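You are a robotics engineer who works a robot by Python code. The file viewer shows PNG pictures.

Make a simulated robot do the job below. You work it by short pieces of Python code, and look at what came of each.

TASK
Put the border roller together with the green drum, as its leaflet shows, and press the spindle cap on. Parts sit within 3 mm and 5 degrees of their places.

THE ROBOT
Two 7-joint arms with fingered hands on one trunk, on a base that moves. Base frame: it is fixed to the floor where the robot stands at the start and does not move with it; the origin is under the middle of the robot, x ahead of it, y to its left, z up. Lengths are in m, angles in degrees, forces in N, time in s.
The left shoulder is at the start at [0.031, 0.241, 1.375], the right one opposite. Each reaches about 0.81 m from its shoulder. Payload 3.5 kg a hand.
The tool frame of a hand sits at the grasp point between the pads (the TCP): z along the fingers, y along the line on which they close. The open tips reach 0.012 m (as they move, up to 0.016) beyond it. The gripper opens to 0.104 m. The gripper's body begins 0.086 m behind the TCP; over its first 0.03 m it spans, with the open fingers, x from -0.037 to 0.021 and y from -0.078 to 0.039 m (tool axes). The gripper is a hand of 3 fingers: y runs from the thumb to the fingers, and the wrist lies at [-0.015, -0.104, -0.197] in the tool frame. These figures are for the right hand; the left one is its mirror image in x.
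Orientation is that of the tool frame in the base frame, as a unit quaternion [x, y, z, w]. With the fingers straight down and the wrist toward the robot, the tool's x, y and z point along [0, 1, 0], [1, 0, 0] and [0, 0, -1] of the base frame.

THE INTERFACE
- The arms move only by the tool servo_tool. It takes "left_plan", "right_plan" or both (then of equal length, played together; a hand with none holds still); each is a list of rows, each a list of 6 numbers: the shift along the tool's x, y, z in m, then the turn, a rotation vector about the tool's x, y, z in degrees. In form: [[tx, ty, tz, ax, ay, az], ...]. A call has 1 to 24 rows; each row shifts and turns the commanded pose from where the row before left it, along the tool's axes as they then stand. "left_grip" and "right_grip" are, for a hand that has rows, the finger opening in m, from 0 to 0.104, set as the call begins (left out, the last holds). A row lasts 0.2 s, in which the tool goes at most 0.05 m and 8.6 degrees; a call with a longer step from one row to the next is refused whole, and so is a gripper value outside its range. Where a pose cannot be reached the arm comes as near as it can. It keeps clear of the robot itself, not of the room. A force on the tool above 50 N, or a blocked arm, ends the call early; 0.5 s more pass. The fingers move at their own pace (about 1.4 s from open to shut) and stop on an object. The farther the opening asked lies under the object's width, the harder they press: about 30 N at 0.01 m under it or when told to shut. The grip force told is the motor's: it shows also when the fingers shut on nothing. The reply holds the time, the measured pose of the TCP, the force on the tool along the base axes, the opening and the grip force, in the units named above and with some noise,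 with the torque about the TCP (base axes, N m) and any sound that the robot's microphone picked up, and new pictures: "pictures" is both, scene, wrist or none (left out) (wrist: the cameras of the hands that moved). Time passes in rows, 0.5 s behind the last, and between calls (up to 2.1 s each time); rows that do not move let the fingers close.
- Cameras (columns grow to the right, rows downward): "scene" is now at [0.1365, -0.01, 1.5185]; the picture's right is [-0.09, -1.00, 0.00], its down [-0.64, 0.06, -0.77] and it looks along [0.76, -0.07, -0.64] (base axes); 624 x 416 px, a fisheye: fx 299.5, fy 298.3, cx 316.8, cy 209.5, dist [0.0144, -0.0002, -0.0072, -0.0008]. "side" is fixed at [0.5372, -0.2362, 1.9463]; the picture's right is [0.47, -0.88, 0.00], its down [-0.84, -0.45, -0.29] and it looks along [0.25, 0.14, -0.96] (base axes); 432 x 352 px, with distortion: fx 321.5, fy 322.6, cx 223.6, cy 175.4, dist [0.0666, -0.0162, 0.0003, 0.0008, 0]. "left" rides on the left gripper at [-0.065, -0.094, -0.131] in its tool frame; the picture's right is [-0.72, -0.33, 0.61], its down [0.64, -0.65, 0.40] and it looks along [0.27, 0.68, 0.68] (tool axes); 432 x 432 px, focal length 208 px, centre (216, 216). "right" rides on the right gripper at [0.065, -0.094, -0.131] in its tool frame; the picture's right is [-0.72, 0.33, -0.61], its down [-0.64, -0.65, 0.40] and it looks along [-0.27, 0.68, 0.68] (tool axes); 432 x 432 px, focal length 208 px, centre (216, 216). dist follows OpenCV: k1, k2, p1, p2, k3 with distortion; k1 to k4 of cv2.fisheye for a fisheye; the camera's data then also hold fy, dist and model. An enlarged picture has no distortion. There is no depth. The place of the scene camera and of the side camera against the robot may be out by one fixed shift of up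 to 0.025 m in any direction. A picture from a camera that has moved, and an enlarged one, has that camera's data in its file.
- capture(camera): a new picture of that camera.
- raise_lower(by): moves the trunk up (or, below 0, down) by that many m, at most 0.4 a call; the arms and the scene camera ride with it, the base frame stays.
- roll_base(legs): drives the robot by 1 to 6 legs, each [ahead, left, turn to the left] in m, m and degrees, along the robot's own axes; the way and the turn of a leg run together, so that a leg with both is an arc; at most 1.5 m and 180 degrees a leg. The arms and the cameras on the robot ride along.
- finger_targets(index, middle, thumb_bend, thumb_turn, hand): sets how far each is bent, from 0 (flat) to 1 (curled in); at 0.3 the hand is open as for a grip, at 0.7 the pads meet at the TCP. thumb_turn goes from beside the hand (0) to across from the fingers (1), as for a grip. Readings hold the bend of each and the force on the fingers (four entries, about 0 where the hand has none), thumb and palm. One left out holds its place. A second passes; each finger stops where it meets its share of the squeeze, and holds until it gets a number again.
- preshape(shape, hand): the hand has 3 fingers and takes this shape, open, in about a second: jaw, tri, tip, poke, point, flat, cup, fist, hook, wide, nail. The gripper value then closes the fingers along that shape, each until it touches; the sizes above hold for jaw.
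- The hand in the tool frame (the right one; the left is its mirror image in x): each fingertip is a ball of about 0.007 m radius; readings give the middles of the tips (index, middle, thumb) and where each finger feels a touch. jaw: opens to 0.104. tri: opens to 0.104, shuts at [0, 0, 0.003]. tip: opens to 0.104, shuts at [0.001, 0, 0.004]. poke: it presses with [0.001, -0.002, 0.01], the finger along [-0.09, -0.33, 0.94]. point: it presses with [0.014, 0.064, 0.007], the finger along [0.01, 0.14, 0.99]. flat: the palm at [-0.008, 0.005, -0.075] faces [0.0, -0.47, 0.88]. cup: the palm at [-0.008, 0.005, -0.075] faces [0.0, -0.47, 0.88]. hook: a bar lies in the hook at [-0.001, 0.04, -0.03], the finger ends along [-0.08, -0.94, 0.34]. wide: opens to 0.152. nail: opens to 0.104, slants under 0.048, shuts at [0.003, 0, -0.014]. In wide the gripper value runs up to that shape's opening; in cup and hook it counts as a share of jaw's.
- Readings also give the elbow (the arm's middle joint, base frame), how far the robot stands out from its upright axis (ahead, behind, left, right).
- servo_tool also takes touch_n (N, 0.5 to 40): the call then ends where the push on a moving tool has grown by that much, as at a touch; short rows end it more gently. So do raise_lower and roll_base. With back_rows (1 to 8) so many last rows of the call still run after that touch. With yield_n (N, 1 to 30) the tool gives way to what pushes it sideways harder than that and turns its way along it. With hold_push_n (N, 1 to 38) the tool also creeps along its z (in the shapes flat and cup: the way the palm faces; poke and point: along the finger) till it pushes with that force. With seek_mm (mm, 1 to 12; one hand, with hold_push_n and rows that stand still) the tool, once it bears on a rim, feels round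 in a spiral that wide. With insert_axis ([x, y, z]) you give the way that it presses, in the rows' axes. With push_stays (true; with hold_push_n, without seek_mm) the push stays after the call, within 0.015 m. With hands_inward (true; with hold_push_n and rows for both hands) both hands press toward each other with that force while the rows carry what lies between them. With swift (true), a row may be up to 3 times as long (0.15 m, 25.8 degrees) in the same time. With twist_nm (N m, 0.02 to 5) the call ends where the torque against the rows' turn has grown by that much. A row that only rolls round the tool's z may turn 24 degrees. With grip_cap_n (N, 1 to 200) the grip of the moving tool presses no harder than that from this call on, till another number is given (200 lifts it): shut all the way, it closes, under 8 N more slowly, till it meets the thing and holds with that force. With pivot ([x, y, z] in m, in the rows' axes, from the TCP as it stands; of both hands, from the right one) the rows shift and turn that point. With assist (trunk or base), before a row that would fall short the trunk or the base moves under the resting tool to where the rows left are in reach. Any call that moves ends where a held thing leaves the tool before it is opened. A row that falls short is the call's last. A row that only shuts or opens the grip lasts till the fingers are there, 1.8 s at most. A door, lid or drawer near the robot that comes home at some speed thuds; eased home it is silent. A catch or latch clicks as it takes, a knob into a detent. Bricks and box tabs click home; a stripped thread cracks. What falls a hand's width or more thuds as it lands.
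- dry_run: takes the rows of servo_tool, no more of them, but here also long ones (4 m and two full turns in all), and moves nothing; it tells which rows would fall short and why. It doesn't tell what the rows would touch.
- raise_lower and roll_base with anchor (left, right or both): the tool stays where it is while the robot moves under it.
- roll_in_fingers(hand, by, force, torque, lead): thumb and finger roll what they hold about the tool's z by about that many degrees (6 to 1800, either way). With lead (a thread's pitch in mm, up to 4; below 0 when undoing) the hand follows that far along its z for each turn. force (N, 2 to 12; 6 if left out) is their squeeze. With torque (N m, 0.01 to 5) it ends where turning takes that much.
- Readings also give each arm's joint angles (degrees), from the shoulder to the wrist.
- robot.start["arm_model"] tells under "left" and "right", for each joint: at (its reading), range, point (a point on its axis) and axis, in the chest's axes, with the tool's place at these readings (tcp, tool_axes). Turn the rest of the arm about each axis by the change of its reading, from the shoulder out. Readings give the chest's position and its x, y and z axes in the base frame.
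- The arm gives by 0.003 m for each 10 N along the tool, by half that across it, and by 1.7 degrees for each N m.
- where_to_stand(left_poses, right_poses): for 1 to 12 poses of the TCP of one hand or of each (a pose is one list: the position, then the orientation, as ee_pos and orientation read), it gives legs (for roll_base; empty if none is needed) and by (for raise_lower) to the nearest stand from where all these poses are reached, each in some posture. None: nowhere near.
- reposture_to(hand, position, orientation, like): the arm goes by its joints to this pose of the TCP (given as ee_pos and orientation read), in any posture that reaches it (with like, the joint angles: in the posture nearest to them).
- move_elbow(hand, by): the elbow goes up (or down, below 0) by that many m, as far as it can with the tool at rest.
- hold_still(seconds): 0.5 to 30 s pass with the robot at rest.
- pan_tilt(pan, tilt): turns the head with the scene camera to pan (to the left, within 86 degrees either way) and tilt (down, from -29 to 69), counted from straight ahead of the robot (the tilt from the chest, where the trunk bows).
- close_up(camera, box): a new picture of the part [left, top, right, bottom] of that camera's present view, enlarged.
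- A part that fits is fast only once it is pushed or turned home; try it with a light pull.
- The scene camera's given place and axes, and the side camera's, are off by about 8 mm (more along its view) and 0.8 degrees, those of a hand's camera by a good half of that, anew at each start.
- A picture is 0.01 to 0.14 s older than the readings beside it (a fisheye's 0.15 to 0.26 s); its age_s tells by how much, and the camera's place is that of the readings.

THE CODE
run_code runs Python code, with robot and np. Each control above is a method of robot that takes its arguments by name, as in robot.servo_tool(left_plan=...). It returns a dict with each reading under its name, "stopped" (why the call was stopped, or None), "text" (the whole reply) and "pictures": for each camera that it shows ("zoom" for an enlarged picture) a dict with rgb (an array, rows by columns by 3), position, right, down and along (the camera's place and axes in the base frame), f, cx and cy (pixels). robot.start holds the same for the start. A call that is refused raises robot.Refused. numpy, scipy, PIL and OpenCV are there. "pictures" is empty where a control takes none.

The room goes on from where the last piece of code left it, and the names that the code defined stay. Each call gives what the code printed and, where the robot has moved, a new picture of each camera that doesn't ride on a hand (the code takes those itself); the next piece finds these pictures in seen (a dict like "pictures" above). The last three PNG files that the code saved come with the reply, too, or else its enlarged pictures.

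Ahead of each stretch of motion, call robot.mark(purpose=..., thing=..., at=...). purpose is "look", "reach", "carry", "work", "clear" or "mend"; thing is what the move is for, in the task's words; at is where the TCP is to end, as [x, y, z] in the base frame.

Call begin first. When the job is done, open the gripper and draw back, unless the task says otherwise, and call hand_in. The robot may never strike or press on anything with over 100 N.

Request:
begin()

```text
The code runs in /workdir/runs/start0.
t: 0.0
left_ee_pos: [0.3733, 0.1692, 1.1108]
left_orientation: [0.707, 0.707, 0.001, 0.001]
left_ft_force: [0.3, 0.5, 0.0]
left_torque: [-0.02, 0.02, 0.01]
left_width: 0.1036
left_gripper_force: 0.1
left_shape: jaw
left_bend: [0.3, 0.3, 0.3, 0.97]
left_finger forces: [0.1, 0.0, 0.0, 0.0, 0.0, 0.0]
left_fingertips: [[-0.0073, 0.0578, 0.0027], [0.0103, 0.0593, 0.0036], [0.0006, -0.0594, 0.0022]]
left_joint angles: [15.4, 11.5, -20.2, 140.1, 2.1, -114.2, 23.9]
left_elbow: [0.1261, 0.2891, 1.0915]
right_ee_pos: [0.4239, -0.1993, 1.0733]
right_orientation: [0.707, 0.707, 0.0, 0.0]
right_ft_force: [0.2, 0.6, -0.8]
right_torque: [-0.03, 0.01, -0.02]
right_width: 0.1036
right_gripper_force: 0.0
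right_shape: jaw
right_bend: [0.3, 0.3, 0.3, 0.97]
right_finger forces: [0.1, 0.0, 0.0, 0.0, 0.0, 0.0]
right_fingertips: [[0.0061, 0.0576, 0.0037], [-0.0104, 0.0587, 0.0035], [0.0004, -0.0587, 0.0018]]
right_joint angles: [15.2, 17.7, -16.5, 127.8, 9.0, -99.7, 23.9]
right_elbow: [0.123, -0.3266, 1.1021]
trunk travel left (down, up): [-0.47, 0.284]
robot x, y, heading: [0.0018, 0.0018, 0.2]
stands out: [0.499, 0.24, 0.353, 0.389]
chest position: [0.0113, 0.0008, 1.3762]
chest axes: [[0.9995, 0.0, -0.0319], [0.0, 1.0, 0.0], [0.0319, 0.0, 0.9995]]
head pan, tilt: [-5.1, 40.1]
at 0 s; pictures: scene, side
```

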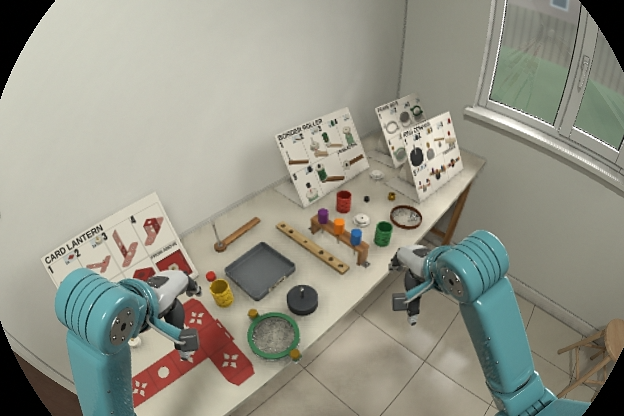

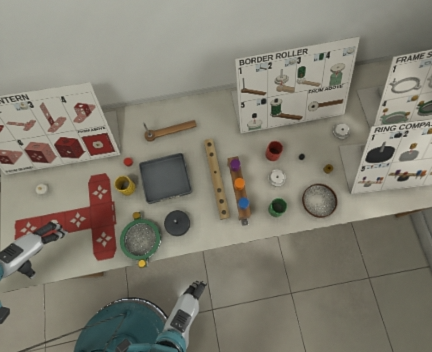

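```python
from PIL import Image
import cv2, json
print(robot.start.keys())
def save(p,name):
    Image.fromarray(np.asarray(p['rgb']).astype(np.uint8)).save(name)
def info(p):
    return {k:(v if k!='rgb' else np.asarray(v).shape) for k,v in p.items()}
for k,p in robot.start['pictures'].items(): print(k,info(p))
r=robot.close_up(camera='side',box=[230,30,365,140]); z1=r['pictures']['zoom']; print(info(z1)); save(z1,'z1.png')
r=robot.close_up(camera='scene',box=[270,100,375,210]); z2=r['pictures']['zoom']; print(info(z2)); save(z2,'z2.png')
print(r['text'])
print(robot.start['arm_model'])
```

```text
dict_keys(['stopped', 'text', 't', 'left_ee_pos', 'left_orientation', 'left_ft_force', 'left_torque', 'left_width', 'left_gripper_force', 'left_shape', 'left_bend', 'left_finger forces', 'left_fingertips', 'left_joint angles', 'left_elbow', 'right_ee_pos', 'right_orientation', 'right_ft_force', 'right_torque', 'right_width', 'right_gripper_force', 'right_shape', 'right_bend', 'right_finger forces', 'right_fingertips', 'right_joint angles', 'right_elbow', 'trunk travel left (down, up)', 'robot x, y, heading', 'stands out', 'chest position', 'chest axes', 'head pan, tilt', 'pictures', 'arm_model'])
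scene {'position': array([ 0.1365, -0.01  ,  1.5185]), 'right': array([-0.0885, -0.9961,  0.    ]), 'down': array([-0.6411,  0.0569, -0.7654]), 'along': array([ 0.7624, -0.0677, -0.6436]), 'f': 299.5, 'cx': 316.8, 'cy': 209.5, 'fy': 298.3, 'dist': array([ 0.0144, -0.0002, -0.0072, -0.0008]), 'model': 'fisheye', 'age_s': 0.196, 'rgb': (416, 624, 3)}
right {'position': array([ 0.3301, -0.1361,  1.2022]), 'right': array([ 0.3263, -0.7182,  0.6146]), 'down': array([-0.6518, -0.6419, -0.4038]), 'along': array([ 0.6845, -0.2688, -0.6776]), 'f': 207.5, 'cx': 216.0, 'cy': 216.0, 'age_s': 0.018, 'rgb': (432, 432, 3)}
left {'position': array([0.2809, 0.1049, 1.2426]), 'right': array([-0.3243, -0.7192, -0.6144]), 'down': array([-0.6525,  0.6404, -0.4052]), 'along': array([ 0.6849,  0.2694, -0.677 ]), 'f': 207.5, 'cx': 216.0, 'cy': 216.0, 'age_s': 0.029, 'rgb': (432, 432, 3)}
side {'position': array([ 0.5372, -0.2362,  1.9463]), 'right': array([ 0.4745, -0.8802,  0.    ]), 'down': array([-0.843 , -0.4544, -0.288 ]), 'along': array([ 0.2535,  0.1367, -0.9576]), 'f': 321.5, 'cx': 223.6, 'cy': 175.4, 'fy': 322.6, 'dist': array([ 0.0666, -0.0162,  0.0003,  0.0008,  0.    ]), 'model': 'radial', 'age_s': 0.087, 'rgb': (352, 432, 3)}
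{'position': array([ 0.5372, -0.2362,  1.9463]), 'right': array([ 0.4745, -0.8802,  0.    ]), 'down': array([-0.843 , -0.4544, -0.288 ]), 'along': array([ 0.2535,  0.1367, -0.9576]), 'f': 1037.4, 'cx': -19.2, 'cy': 461.8, 'age_s': 0.087, 'rgb': (349, 432, 3)}
{'position': array([ 0.1365, -0.01  ,  1.5185]), 'right': array([-0.0885, -0.9961,  0.    ]), 'down': array([-0.6411,  0.0569, -0.7654]), 'along': array([ 0.7624, -0.0677, -0.6436]), 'f': 1598.0, 'cx': 279.0, 'cy': 621.0, 'age_s': 0.196, 'rgb': (624, 624, 3)}
5.34 times; it has an f, cx and cy of its own
{'left': {'at': [15.43, 11.47, -20.24, 140.09, 2.12, -114.22, 23.94], 'range': [[-66.0, 170.0], [-23.0, 147.0], [-147.0, 147.0], [2.0, 144.0], [-164.0, 164.0], [-115.0, 115.0], [-172.0, 172.0]], 'point': [[0.02, 0.1735, 0.0], [0.02, 0.2405, 0.0], [0.0436, 0.2585, -0.0855], [0.1251, 0.2907, -0.2797], [0.1852, 0.254, -0.218], [0.2594, 0.1839, -0.0586], [0.2939, 0.1839, -0.1014]], 'axis': [[0.0, -1.0, 0.0], [0.964, 0.0, 0.266], [-0.2607, -0.1988, 0.9447], [-0.2838, -0.9195, -0.2718], [-0.3921, 0.37, -0.8422], [-0.316, -0.914, -0.2544], [-0.627, 0.0, 0.779]], 'slides': [False, False, False, False, False, False, False], 'tcp': [0.3701, 0.1688, -0.2524], 'tool_axes': [[-0.0001, 1.0, 0.0], [0.9995, 0.0001, 0.032], [0.032, 0.0, -0.9995]]}, 'right': {'at': [15.18, 17.72, -16.48, 127.82, 8.98, -99.72, 23.93], 'range': [[-66.0, 170.0], [-23.0, 147.0], [-147.0, 147.0], [2.0, 144.0], [-164.0, 164.0], [-115.0, 115.0], [-172.0, 172.0]], 'point': [[0.02, -0.1735, 0.0], [0.02, -0.2405, 0.0], [0.0426, -0.2681, -0.0832], [0.1224, -0.3245, -0.2725], [0.1979, -0.291, -0.2283], [0.3107, -0.2153, -0.0965], [0.3452, -0.2153, -0.1394]], 'axis': [[0.0, -1.0, 0.0], [-0.9651, 0.0, -0.2618], [0.2494, -0.3043, -0.9193], [0.1974, -0.9134, 0.3559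], [0.596, 0.4001, 0.6962], [0.3165, -0.9139, 0.2542], [0.6268, 0.0003, -0.7792]], 'slides': [False, False, False, False, False, False, False], 'tcp': [0.4213, -0.2002, -0.2904], 'tool_axes': [[-0.0005, 1.0, 0.0], [0.9995, 0.0005, 0.0316], [0.0316, 0.0, -0.9995]]}}
at 0 s; pictures: z1.png, z2.png
```

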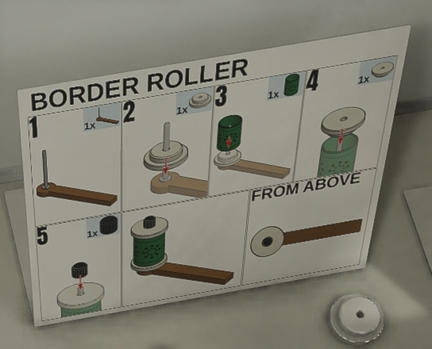

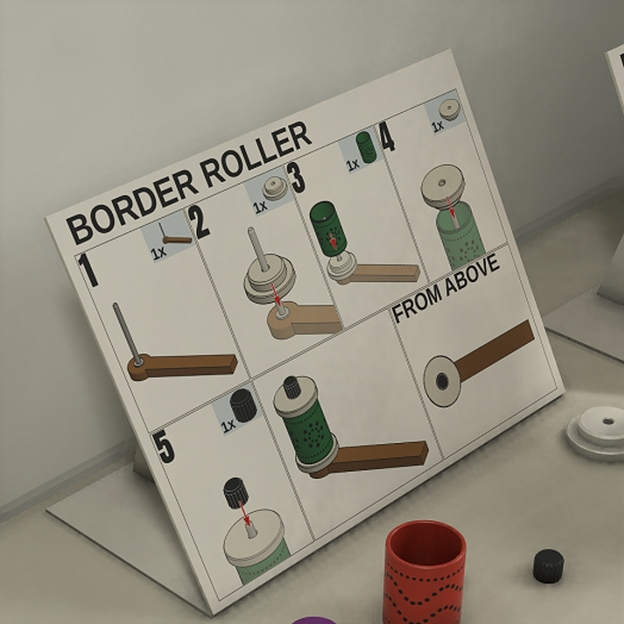

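```python
def zoom(cam,box,name,scale=1):
    r=robot.close_up(camera=cam,box=box); z=r['pictures']['zoom']
    im=Image.fromarray(np.asarray(z['rgb']).astype(np.uint8))
    if scale!=1: im=im.resize((int(im.width*scale),int(im.height*scale)),Image.LANCZOS)
    im.save(name); return z
a=zoom('scene',[295,110,360,175],'a.png',1.5)
b=zoom('scene',[325,160,430,260],'b.png',1.5)
c=zoom('scene',[200,200,280,280],'c.png',1.5)
```

```text
at 0 s; pictures: a.png, b.png, c.png
```

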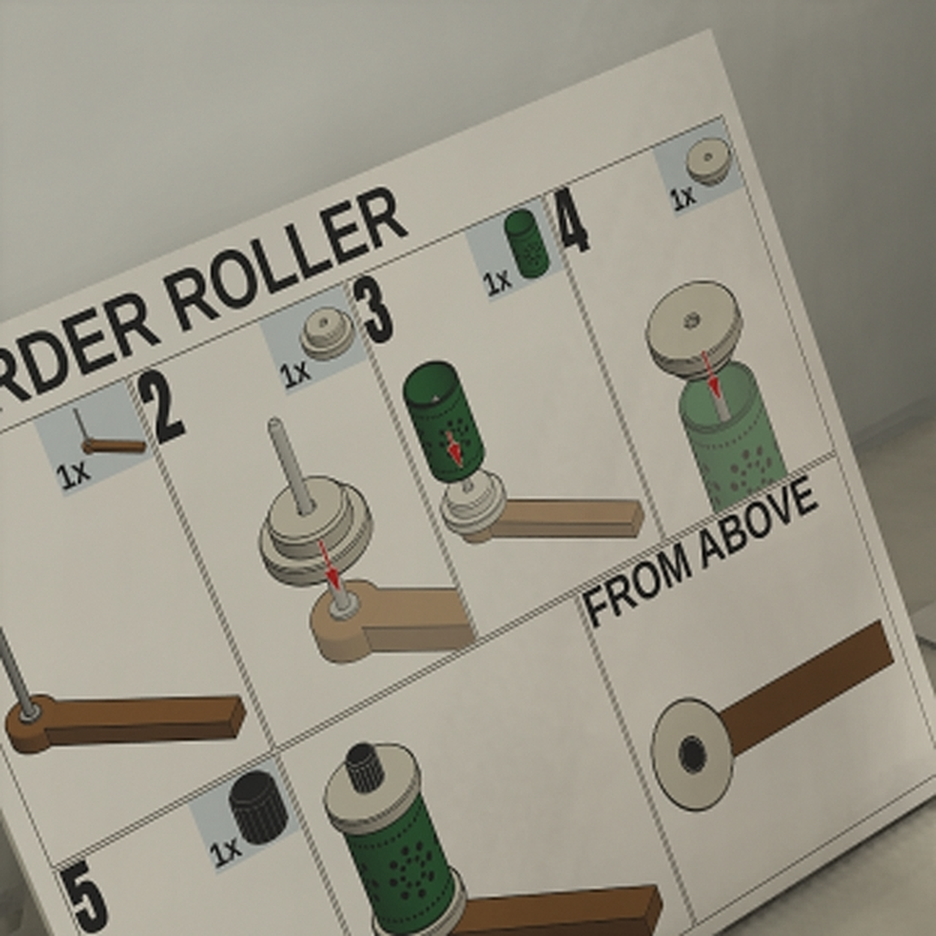

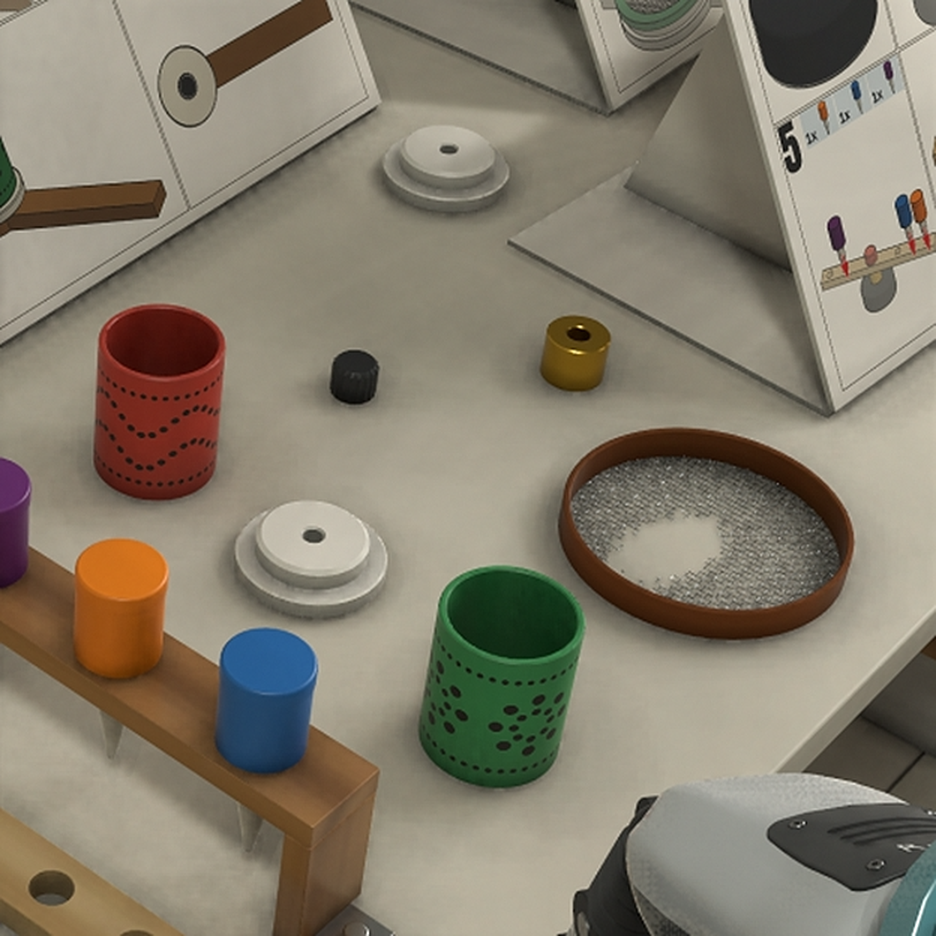

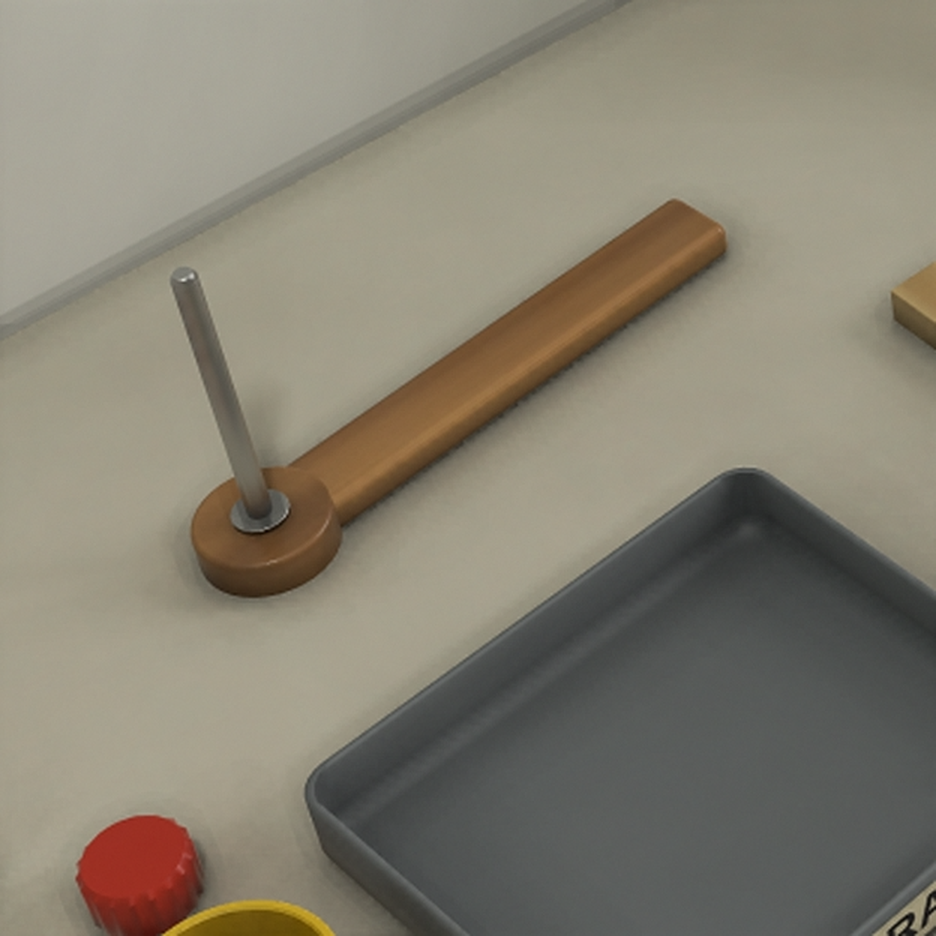

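```python
d=zoom('side',[255,115,360,225],'d.png',2)
e=zoom('side',[130,105,205,165],'e.png',2)
f=zoom('side',[0,60,216,280],'f.png',2)
```

```text
at 0 s; pictures: d.png, e.png, f.png
```

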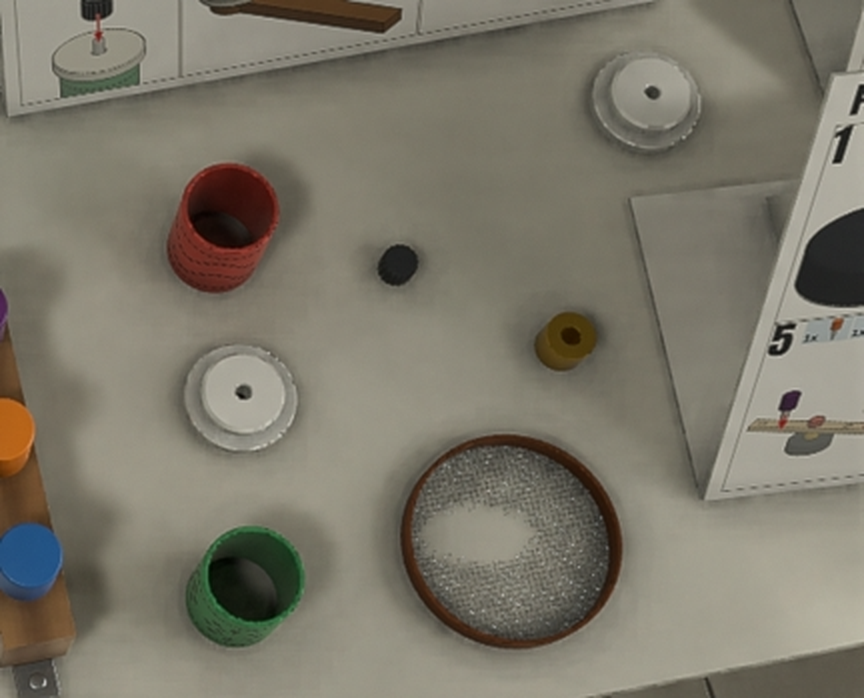

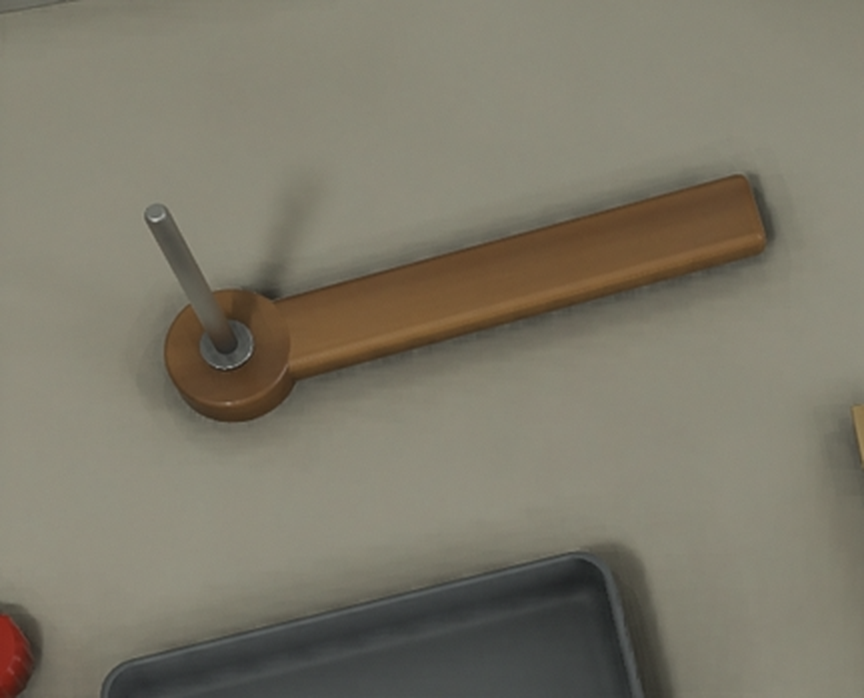

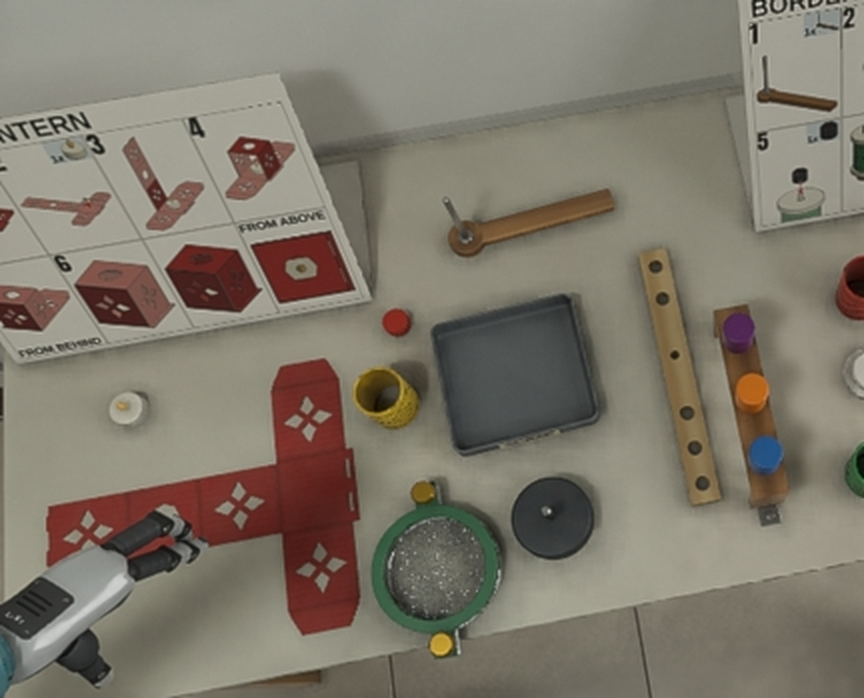

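```python
from scipy.spatial.transform import Rotation as Rot
np.set_printoptions(precision=4,suppress=True,linewidth=160)
def ray(p,u,v,s=1.0):
    u=(u+0.5)/s-0.5; v=(v+0.5)/s-0.5
    x=(u-p['cx'])/p['f']; y=(v-p['cy'])/p.get('fy',p['f'])
    m=p.get('model')
    if m=='fisheye':
        q=cv2.fisheye.undistortPoints(np.array([[[x,y]]],float),np.eye(3),np.array(p['dist'],float)); x,y=q[0,0]
    elif m=='radial':
        q=cv2.undistortPoints(np.array([[[x,y]]],float),np.eye(3),np.array(p['dist'],float)); x,y=q[0,0]
    d=x*np.array(p['right'])+y*np.array(p['down'])+np.array(p['along'])
    return np.array(p['position'],float),d/np.linalg.norm(d)
def tri(*rays):
    A=np.zeros((3,3));b=np.zeros(3)
    for o,d in rays:
        M=np.eye(3)-np.outer(d,d);A+=M;b+=M@o
    X=np.linalg.solve(A,b)
    return X,[round(float(np.linalg.norm(np.cross(X-o,d))),4) for o,d in rays]
def onz(r,z):
    o,d=r; return o+d*(z-o[2])/d[2]
def proj(p,X,s=1.0):
    X=np.atleast_2d(X)-np.array(p['position'])
    c=np.stack([X@p['right'],X@p['down'],X@p['along']],1)
    m=p.get('model')
    K=np.array([[p['f'],0,p['cx']],[0,p.get('fy',p['f']),p['cy']],[0,0,1]])
    if m=='fisheye':
        uv=cv2.fisheye.projectPoints(c[None].astype(float),np.zeros(3),np.zeros(3),K,np.array(p['dist'],float))[0][0]
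    elif m=='radial':
        uv=cv2.projectPoints(c.astype(float),np.zeros(3),np.zeros(3),K,np.array(p['dist'],float))[0][:,0]
    else:
        uv=(c[:,:2]/c[:,2:])*[K[0,0],K[1,1]]+[p['cx'],p['cy']]
    return (uv+0.5)*s-0.5
pts={'hubA_top':(ray(b,313,535,1.5),ray(d,243,392,2)),
'hubB_top':(ray(b,449,149,1.5),ray(d,652,92,2)),
'cap_top':(ray(b,355,363,1.5),ray(d,400,261,2)),
'green_top':(ray(b,511,614,1.5),ray(d,254,574,2)),
'red_top':(ray(b,162,342,1.5),ray(d,231,207,2)),
'brass_top':(ray(b,578,333,1.5),ray(d,570,335,2)),
'spindle_top':(ray(c,184,275,1.5),ray(e,155,212,2)),
'spindle_base':(ray(c,260,511,1.5),ray(e,227,345,2)),
'handle_end':(ray(c,700,215,1.5),ray(e,755,206,2)),
'blue_top':(ray(b,268,662,1.5),ray(d,31,557,2)),
'leaf_corner':(ray(b,509,242,1.5),ray(d,630,198,2)),
'leaf_corner2':(ray(b,830,415,1.5),ray(d,704,499,2)),
}
for k,v in pts.items(): print(k,*tri(*v))
for h in ['left','right']:
    save(robot.start['pictures'][h],h+'.png')
g=zoom('side',[165,265,225,325],'g.png',2)
```

```text
hubA_top [ 0.9339 -0.2486  0.7917] [0.0013, 0.0013]
hubB_top [ 1.2263 -0.384   0.793 ] [0.0037, 0.0037]
cap_top [ 1.0532 -0.2947  0.7906] [0.0026, 0.0026]
green_top [ 0.8254 -0.2986  0.8431] [0.0006, 0.0006]
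red_top [ 1.0154 -0.1931  0.8387] [0.002, 0.002]
brass_top [ 1.054  -0.401   0.8007] [0.0026, 0.0026]
spindle_top [0.8571 0.2678 0.8751] [0.0001, 0.0001]
spindle_base [0.8571 0.2674 0.7727] [0.0002, 0.0002]
handle_end [0.9893 0.136  0.7705] [0.0008, 0.0008]
blue_top [ 0.7676 -0.1885  0.883 ] [0.0012, 0.0012]
leaf_corner [ 1.1643 -0.4018  0.7757] [0.0033, 0.0033]
leaf_corner2 [ 1.0076 -0.5118  0.7801] [0.0031, 0.0031]
at 0 s; pictures: left.png, right.png, g.png
```

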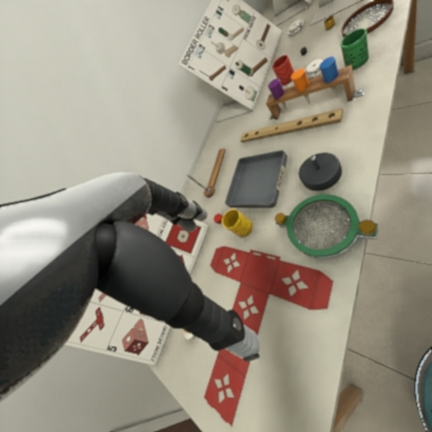

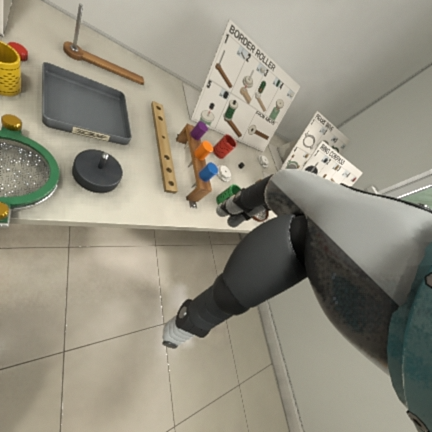

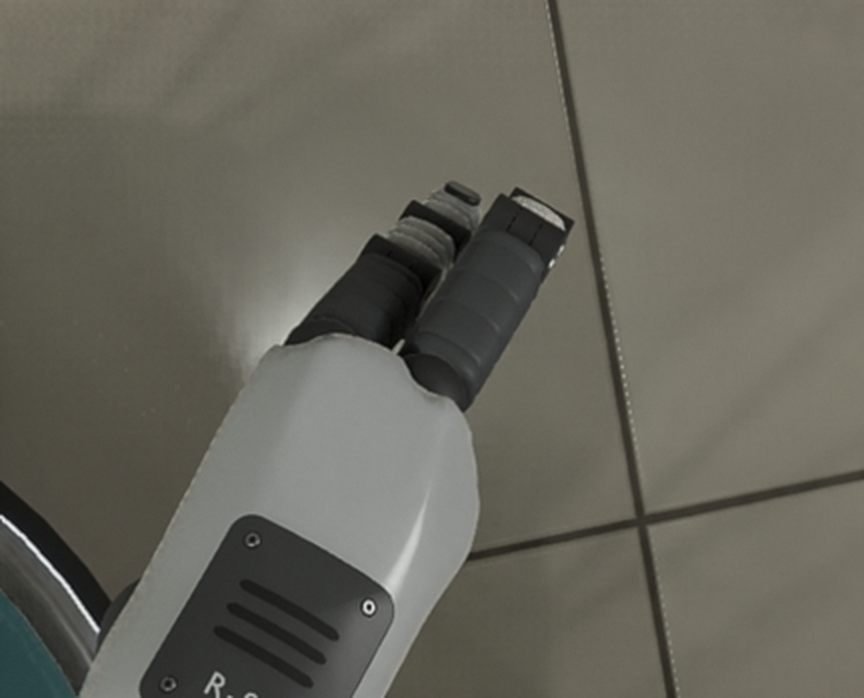

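```python
L1=zoom('left',[265,0,385,120],'L1.png',2)
L2=zoom('left',[175,130,295,250],'L2.png',2)
R1=zoom('right',[160,110,280,230],'R1.png',2)
```

```text
at 0 s; pictures: L1.png, L2.png, R1.png
```

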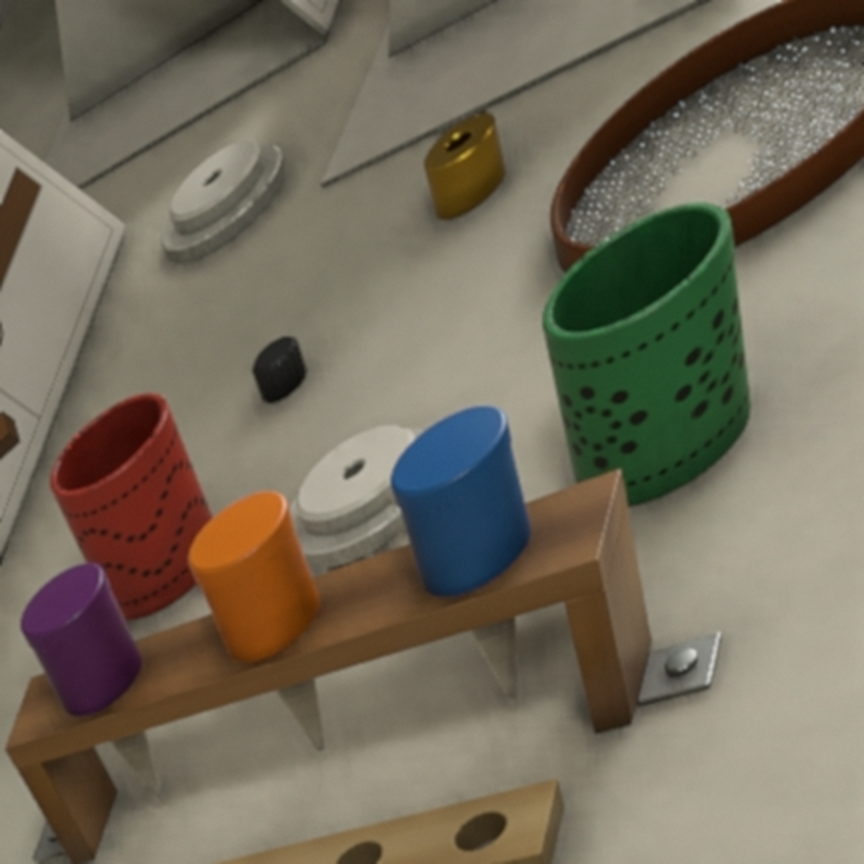

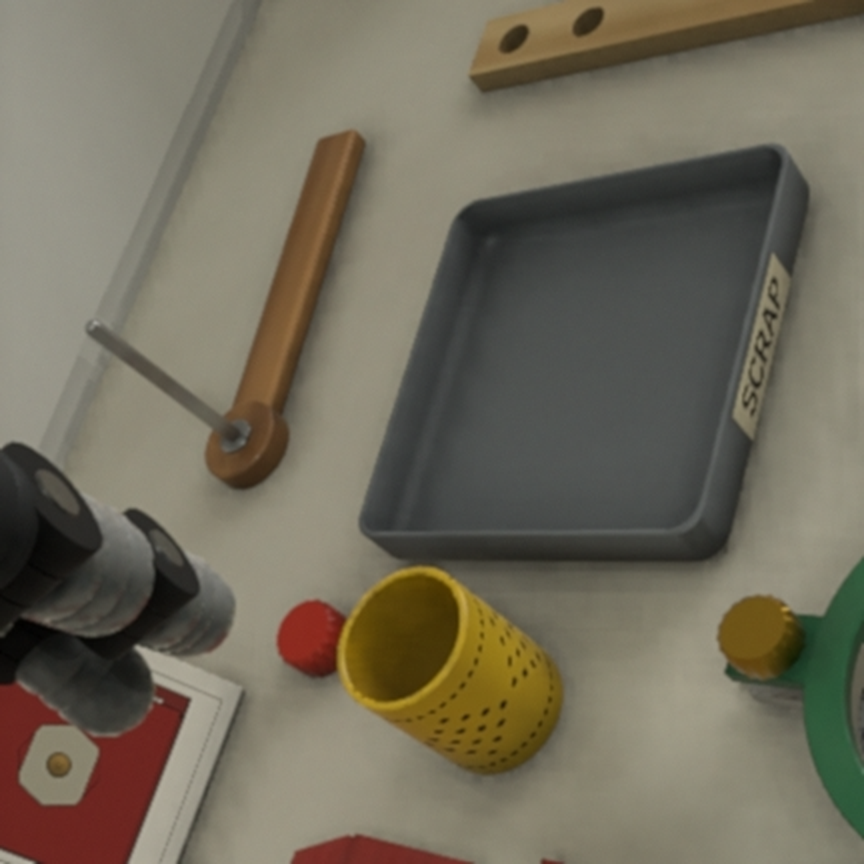

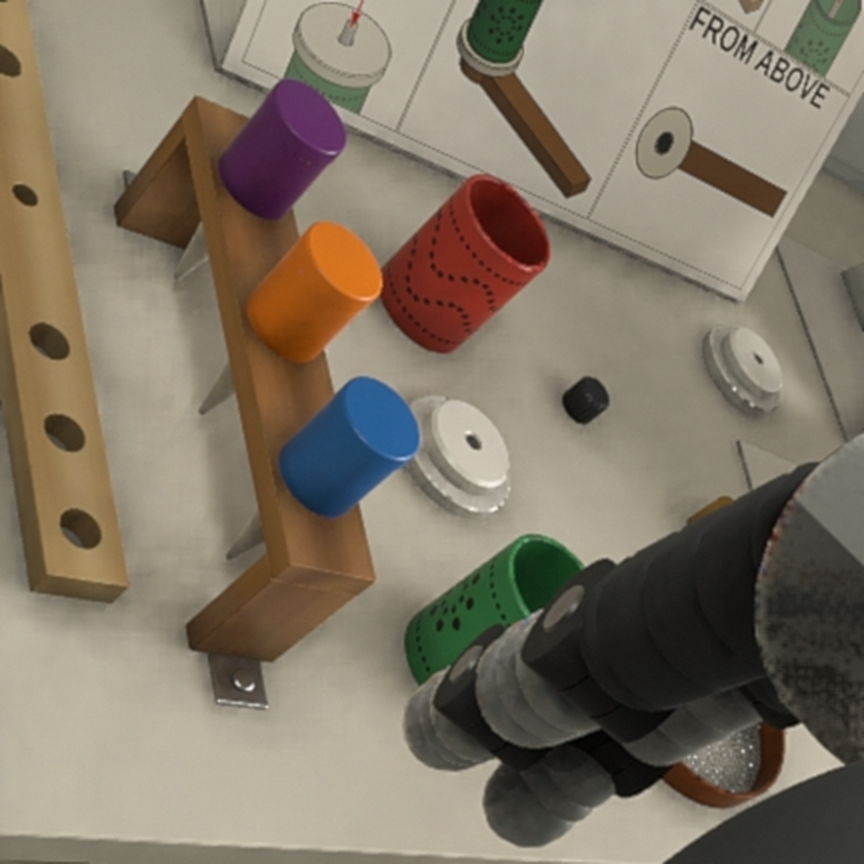

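```python
R2=zoom('right',[30,0,160,130],'R2.png',2)
S0=robot.capture(camera='scene')['pictures']['scene']; save(S0,'S0.png')
Image.open('S0.png').resize((1248,832),Image.LANCZOS).save('S0.png')
D0=robot.capture(camera='side')['pictures']['side']; save(D0,'D0.png')
Image.open('D0.png').resize((1296,1056),Image.LANCZOS).save('D0.png')
```

```text
at 0 s; pictures: R2.png, S0.png, D0.png
```

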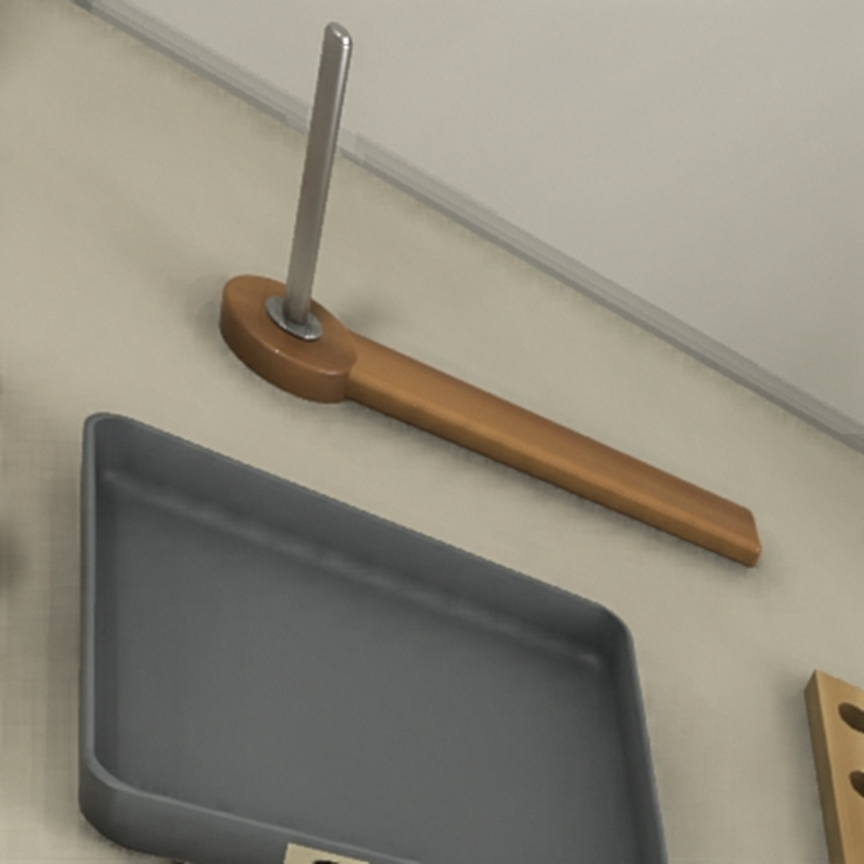

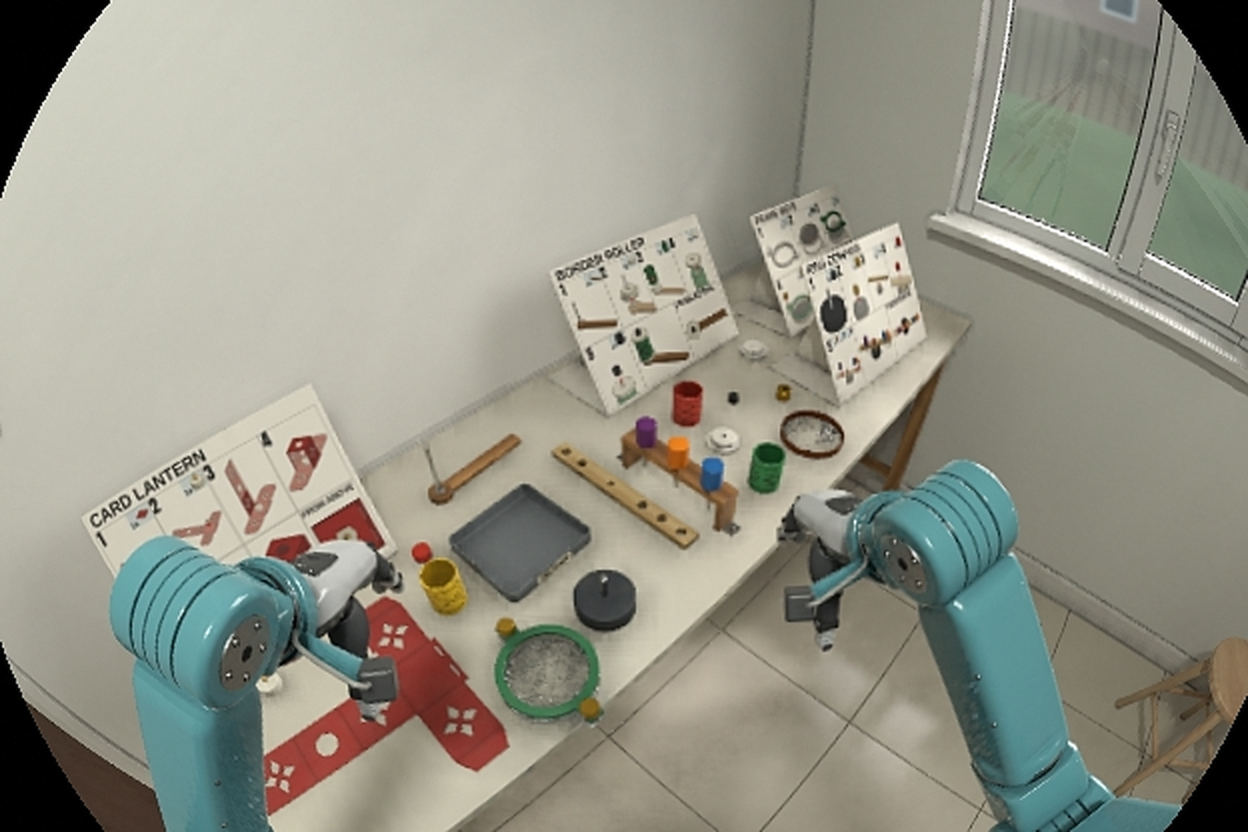

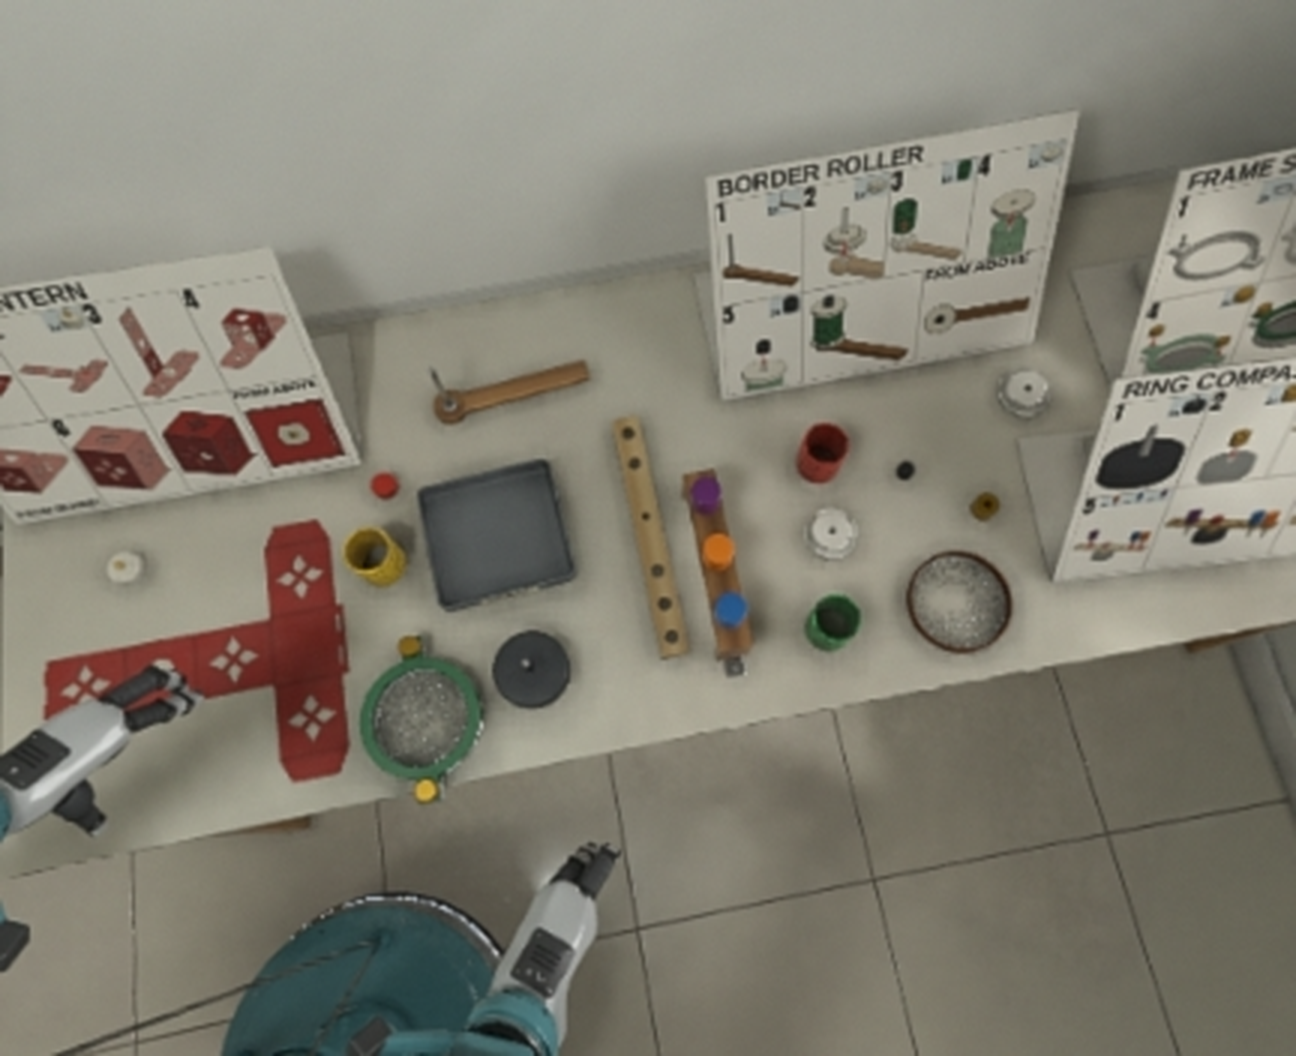

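```python
from scipy.optimize import least_squares
OBS=[]  # (cam, pic, u, v, scale, point, sigma_px_in_given_scale)
def ob(cam,p,s,sig=2.0,**kw):
    for k,(u,v) in kw.items(): OBS.append((cam,{kk:vv for kk,vv in p.items() if kk!='rgb'},u,v,s,k,sig))
ob('scene',b,1.5,hubA=(313,535),hubB=(449,149),cap=(355,363),green=(511,614),red=(162,342),brass=(578,333),blue=(268,662),lc1=(509,242),orange=(121,570),lb2=(381,104))
ob('side',d,2,hubA=(243,392),hubB=(652,92),cap=(400,261),green=(254,574),red=(231,207),brass=(570,335),blue=(31,557),lc1=(630,198),screw=(38,682))
ob('scene',c,1.5,sp_top=(184,275),sp_base=(260,511),redcap=(138,857))
ob('side',e,2,sp_top=(155,212),sp_base=(227,345))
ob('side',f,2,redcap=(396,322),orange=(752,391),purple=(738,330),ytop=(381,394),gold=(423,492),h1=(655,266),h2=(662,298),h6=(702,483))
ob('left',L1,2,hubA=(353,468),hubB=(213,177),green=(638,271),red=(110,443),brass=(460,140),blue=(450,449),lc1=(322,184),orange=(239,530),purple=(63,601),screw=(682,660),h6=(481,831),lb2=(125,226))
ob('left',L2,2,sp_top=(92,327),sp_base=(235,435),redcap=(309,635),ytop=(402,638),gold=(757,635),h1=(514,39),h2=(588,21))
ob('right',R1,2,hubA=(473,441),hubB=(758,359),red=(508,221),blue=(381,419),orange=(345,262),purple=(312,118),screw=(244,681),h6=(80,528),lc1=(738,440),lb2=(744,301))
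ob('right',R2,2,sp_top=(339,29),sp_base=(294,318))
CAMS=['scene','side','left','right']
def corr(cam,p,CE):
    q=dict(p); i=CAMS.index(cam); w=CE[i*6:i*6+3]; t=CE[i*6+3:i*6+6]
    Rm=np.stack([p['right'],p['down'],p['along']],1)
    Rn=Rm@Rot.from_rotvec(w).as_matrix()
    q['position']=np.array(p['position'])+Rm@t+(CE[24:27] if i<2 else 0)
    q['right'],q['down'],q['along']=Rn.T
    return q
def BA(verbose=True):
    names=sorted({o[5] for o in OBS})
    X0=[]
    for n in names:
        X0.append(tri(*[ray(o[1],o[2],o[3],o[4]) for o in OBS if o[5]==n])[0])
    sig=np.concatenate([[np.radians(.5)]*3+[.004,.004,.008]]*2+[[np.radians(.3)]*3+[.0025,.0025,.004]]*2+[[.012]*3])
    def res(x):
        CE=x[:27];X=x[27:].reshape(-1,3);r=[]
        for cam,p,u,v,s,n,sg in OBS:
            r.append((proj(corr(cam,p,CE),X[names.index(n)],s)[0]-[u,v])/sg)
        return np.concatenate(r+[CE/sig])
    sol=least_squares(res,np.concatenate([np.zeros(27),np.ravel(X0)]),loss='soft_l1',f_scale=2,x_scale=0.001)
    CE=sol.x[:27];X=dict(zip(names,sol.x[27:].reshape(-1,3)))
    C=np.linalg.inv(sol.jac.T@sol.jac);sd=np.sqrt(np.diag(C))
    if verbose:
        for i,cn in enumerate(CAMS): print(cn,np.degrees(CE[i*6:i*6+3]),CE[i*6+3:i*6+6])
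        print('shift',CE[24:27])
        for i,n in enumerate(names): print(n,X[n],sd[27+3*i:30+3*i])
        r=sol.fun[:2*len(OBS)].reshape(-1,2)
        print('rms',np.sqrt((r**2).mean()),[(OBS[i][0],OBS[i][5],r[i].round(1)) for i in range(len(OBS)) if np.abs(r[i]).max()>1.5])
    return CE,X
CE,PX=BA()
```

```text
scene [ 0.2646 -0.2091  0.772 ] [ 0.0006  0.0011 -0.0023]
side [ 0.3009 -0.0899 -0.3361] [ 0.0007 -0.0011 -0.0048]
left [0.0169 0.1805 0.1639] [ 0.0031 -0.0003  0.0014]
right [-0.0671  0.0127 -0.2096] [-0.0006 -0.0025 -0.0039]
shift [-0.0023 -0.0068  0.009 ]
blue [ 0.772  -0.1922  0.8879] [0.0063 0.0034 0.0055]
brass [ 1.0638 -0.4075  0.8012] [0.0107 0.006  0.0077]
cap [ 1.061  -0.2991  0.795 ] [0.0107 0.005  0.0079]
gold [0.5643 0.1284 0.8109] [0.005  0.0032 0.0075]
green [ 0.8307 -0.3043  0.8453] [0.0072 0.0045 0.0063]
h1 [0.934  0.0386 0.791 ] [0.0092 0.0034 0.0076]
h2 [0.9016 0.0107 0.7912] [0.0087 0.0033 0.0075]
h6 [ 0.7268 -0.1402  0.7895] [0.0061 0.0032 0.0067]
hubA [ 0.9406 -0.2524  0.796 ] [0.0088 0.0043 0.0072]
hubB [ 1.237  -0.3896  0.7964] [0.0136 0.0063 0.0084]
lb2 [ 1.3063 -0.3701  0.784 ] [0.0157 0.0065 0.0091]
lc1 [ 1.1744 -0.4071  0.7788] [0.0126 0.0064 0.0084]
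orange [ 0.8259 -0.1469  0.8888] [0.0071 0.0032 0.0056]
purple [ 0.8811 -0.1017  0.8882] [0.0078 0.0031 0.0058]
red [ 1.02   -0.1967  0.8472] [0.0097 0.0039 0.0067]
redcap [0.724  0.2778 0.7892] [0.0071 0.005  0.008 ]
screw [ 0.7327 -0.2255  0.7803] [0.0062 0.0038 0.0068]
sp_base [0.8566 0.2637 0.7917] [0.0079 0.0048 0.0073]
sp_top [0.8559 0.2635 0.894 ] [0.0075 0.0045 0.0058]
ytop [0.6347 0.2238 0.8457] [0.006  0.0041 0.0072]
rms 0.4195270672936875 []
at 0 s; pictures: none, as the robot has not moved
```

```python
def cr(cam,p,u,v,s=1.0): return ray(corr(cam,p,CE),u,v,s)
zt=0.773
E=[onz(cr('side',D0,u,v,3),zt) for u,v in [(10,877),(380,800),(610,754),(835,708),(1056,664),(1290,620)]]
for x in E: print('front',x)
E=np.array(E); dv=np.linalg.svd(E-E.mean(0))[2][0]; 
if dv[0]<0: dv=-dv
nv=np.array([-dv[1],dv[0],0]); print(dv,nv,np.degrees(np.arctan2(nv[1],nv[0])),E@nv)
def T(X): X=np.asarray(X); return np.array([X@nv,X@dv,X[2]])  # depth toward wall, along right, z
for u,v in [(380,318),(690,267),(1100,192)]: print('back',T(onz(cr('side',D0,u,v,3),zt)))
for k,v in PX.items(): print(k,T(v))
cs={'BR_tl':((549,270),(706,179)),'BR_tr':((695,214),(1079,112)),'BR_bl':((608,415),(724,399)),'BR_br':((739,338),(1033,343)),
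'RC_tl':((797,266),(1113,381)),'RC_bl':((841,403),(1055,582)),'FS_tl':((750,213),(1181,171)),'CL_tr':((311,385),(269,249)),'CL_br':((398,552),(360,464))}
LF={}
for k,(p1,p2) in cs.items():
    X,er=tri(cr('scene',S0,*p1,2),cr('side',D0,*p2,3)); LF[k]=X; print(k,T(X),er)
print('leg',T(onz(cr('side',D0,1190,650,3),0)),T(onz(cr('side',D0,312,822,3),0)),T(onz(cr('scene',S0,890,487,2),0)))
print('table right end',T(onz(cr('scene',S0,972,318,2),zt)))
print('wall right',T(onz(cr('side',D0,1290,800,3),0)),T(onz(cr('scene',S0,1072,610,2),0)))
print('stool',T(onz(cr('scene',S0,1118,706,2),0)))
print('base front', [onz(cr('side',D0,u,v,3),0.2) for u,v in [(225,1040),(290,930),(390,893),(490,945)]])
# sizes
def size(cam,p,s,uv1,uv2,z):
    return np.linalg.norm(onz(cr(cam,p,*uv1,s),z)-onz(cr(cam,p,*uv2,s),z))
print('hub flange',size('side',d,2,(184,397),(297,397),0.782),'step',size('side',d,2,(203,392),(285,392),0.796),'hole',size('scene',b,1.5,(302,535),(325,535),0.796))
print('drum',size('side',d,2,(203,574),(305,574),0.845),size('side',d,2,(209,574),(299,574),0.845))
print('cap',size('scene',b,1.5,(331,366),(379,366),0.795))
print('spindle',size('scene',c,1.5,(171,283),(199,277),0.89), 'boss',size('side',e,2,(165,348),(290,348),0.79))
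```

```text
front [0.1358 0.3882 0.773 ]
front [0.397  0.0711 0.773 ]
front [ 0.5705 -0.1402  0.773 ]
front [ 0.7487 -0.3526  0.773 ]
front [ 0.9265 -0.564   0.773 ]
front [ 1.1128 -0.7879  0.773 ]
[ 0.6393 -0.7689  0.    ] [0.7689 0.6393 0.    ] 39.74126416142694 [0.3526 0.3507 0.349  0.3503 0.3519 0.3519]
back [0.9816 0.2651 0.773 ]
back [0.9793 0.697  0.773 ]
back [0.9804 1.2863 0.773 ]
blue [0.4708 0.6414 0.8879]
brass [0.5575 0.9935 0.8012]
cap [0.6246 0.9084 0.795 ]
gold [0.516  0.2621 0.8109]
green [0.4442 0.7651 0.8453]
h1 [0.7428 0.5674 0.791 ]
h2 [0.7001 0.5682 0.7912]
h6 [0.4693 0.5725 0.7895]
hubA [0.5619 0.7954 0.796 ]
hubB [0.7021 1.0904 0.7964]
lb2 [0.7678 1.1198 0.784 ]
lc1 [0.6428 1.0639 0.7788]
orange [0.5412 0.6409 0.8888]
purple [0.6125 0.6415 0.8882]
red [0.6586 0.8033 0.8472]
redcap [0.7343 0.2493 0.7892]
screw [0.4192 0.6419 0.7803]
sp_base [0.8273 0.3449 0.7917]
sp_top [0.8266 0.3446 0.894 ]
ytop [0.6311 0.2337 0.8457]
BR_tl [0.9123 0.6948 1.054 ] [0.0016, 0.0016]
BR_tr [0.9155 1.1175 1.05  ] [0.0018, 0.0018]
BR_bl [0.7723 0.6999 0.783 ] [0.0021, 0.0021]
BR_br [0.7754 1.1301 0.7686] [0.0001, 0.0001]
RC_tl [0.6015 1.0555 1.0445] [0.0044, 0.0044]
RC_bl [0.4482 1.0458 0.7958] [0.0018, 0.0018]
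FS_tl [0.8134 1.191  1.0622] [0.0029, 0.0029]
CL_tr [0.9182 0.2197 1.0448] [0.0003, 0.0003]
CL_br [0.7728 0.2181 0.7763] [0.0009, 0.0009]
leg [0.393  1.6172 0.    ] [ 0.3987 -0.1464  0.    ] [0.4434 1.7627 0.    ]
table right end [0.3645 1.7202 0.773 ]
wall right [0.087  1.6972 0.    ] [-0.3717  1.6946  0.    ]
stool [-0.6598  1.4382 -0.    ]
base front [array([-0.0882,  0.2328,  0.2   ]), array([0.0901, 0.2374, 0.2   ]), array([0.2145, 0.1237, 0.2   ]), array([ 0.2265, -0.0673,  0.2   ])]
hub flange 0.06762479677566906 step 0.048525891468296584 hole 0.010070394461037626
drum 0.05629482093304007 0.04967190082298033
cap 0.022801625528472032
spindle 0.008076398606105739 boss 0.0427351523475014
at 0 s; pictures: none, as the robot has not moved
```

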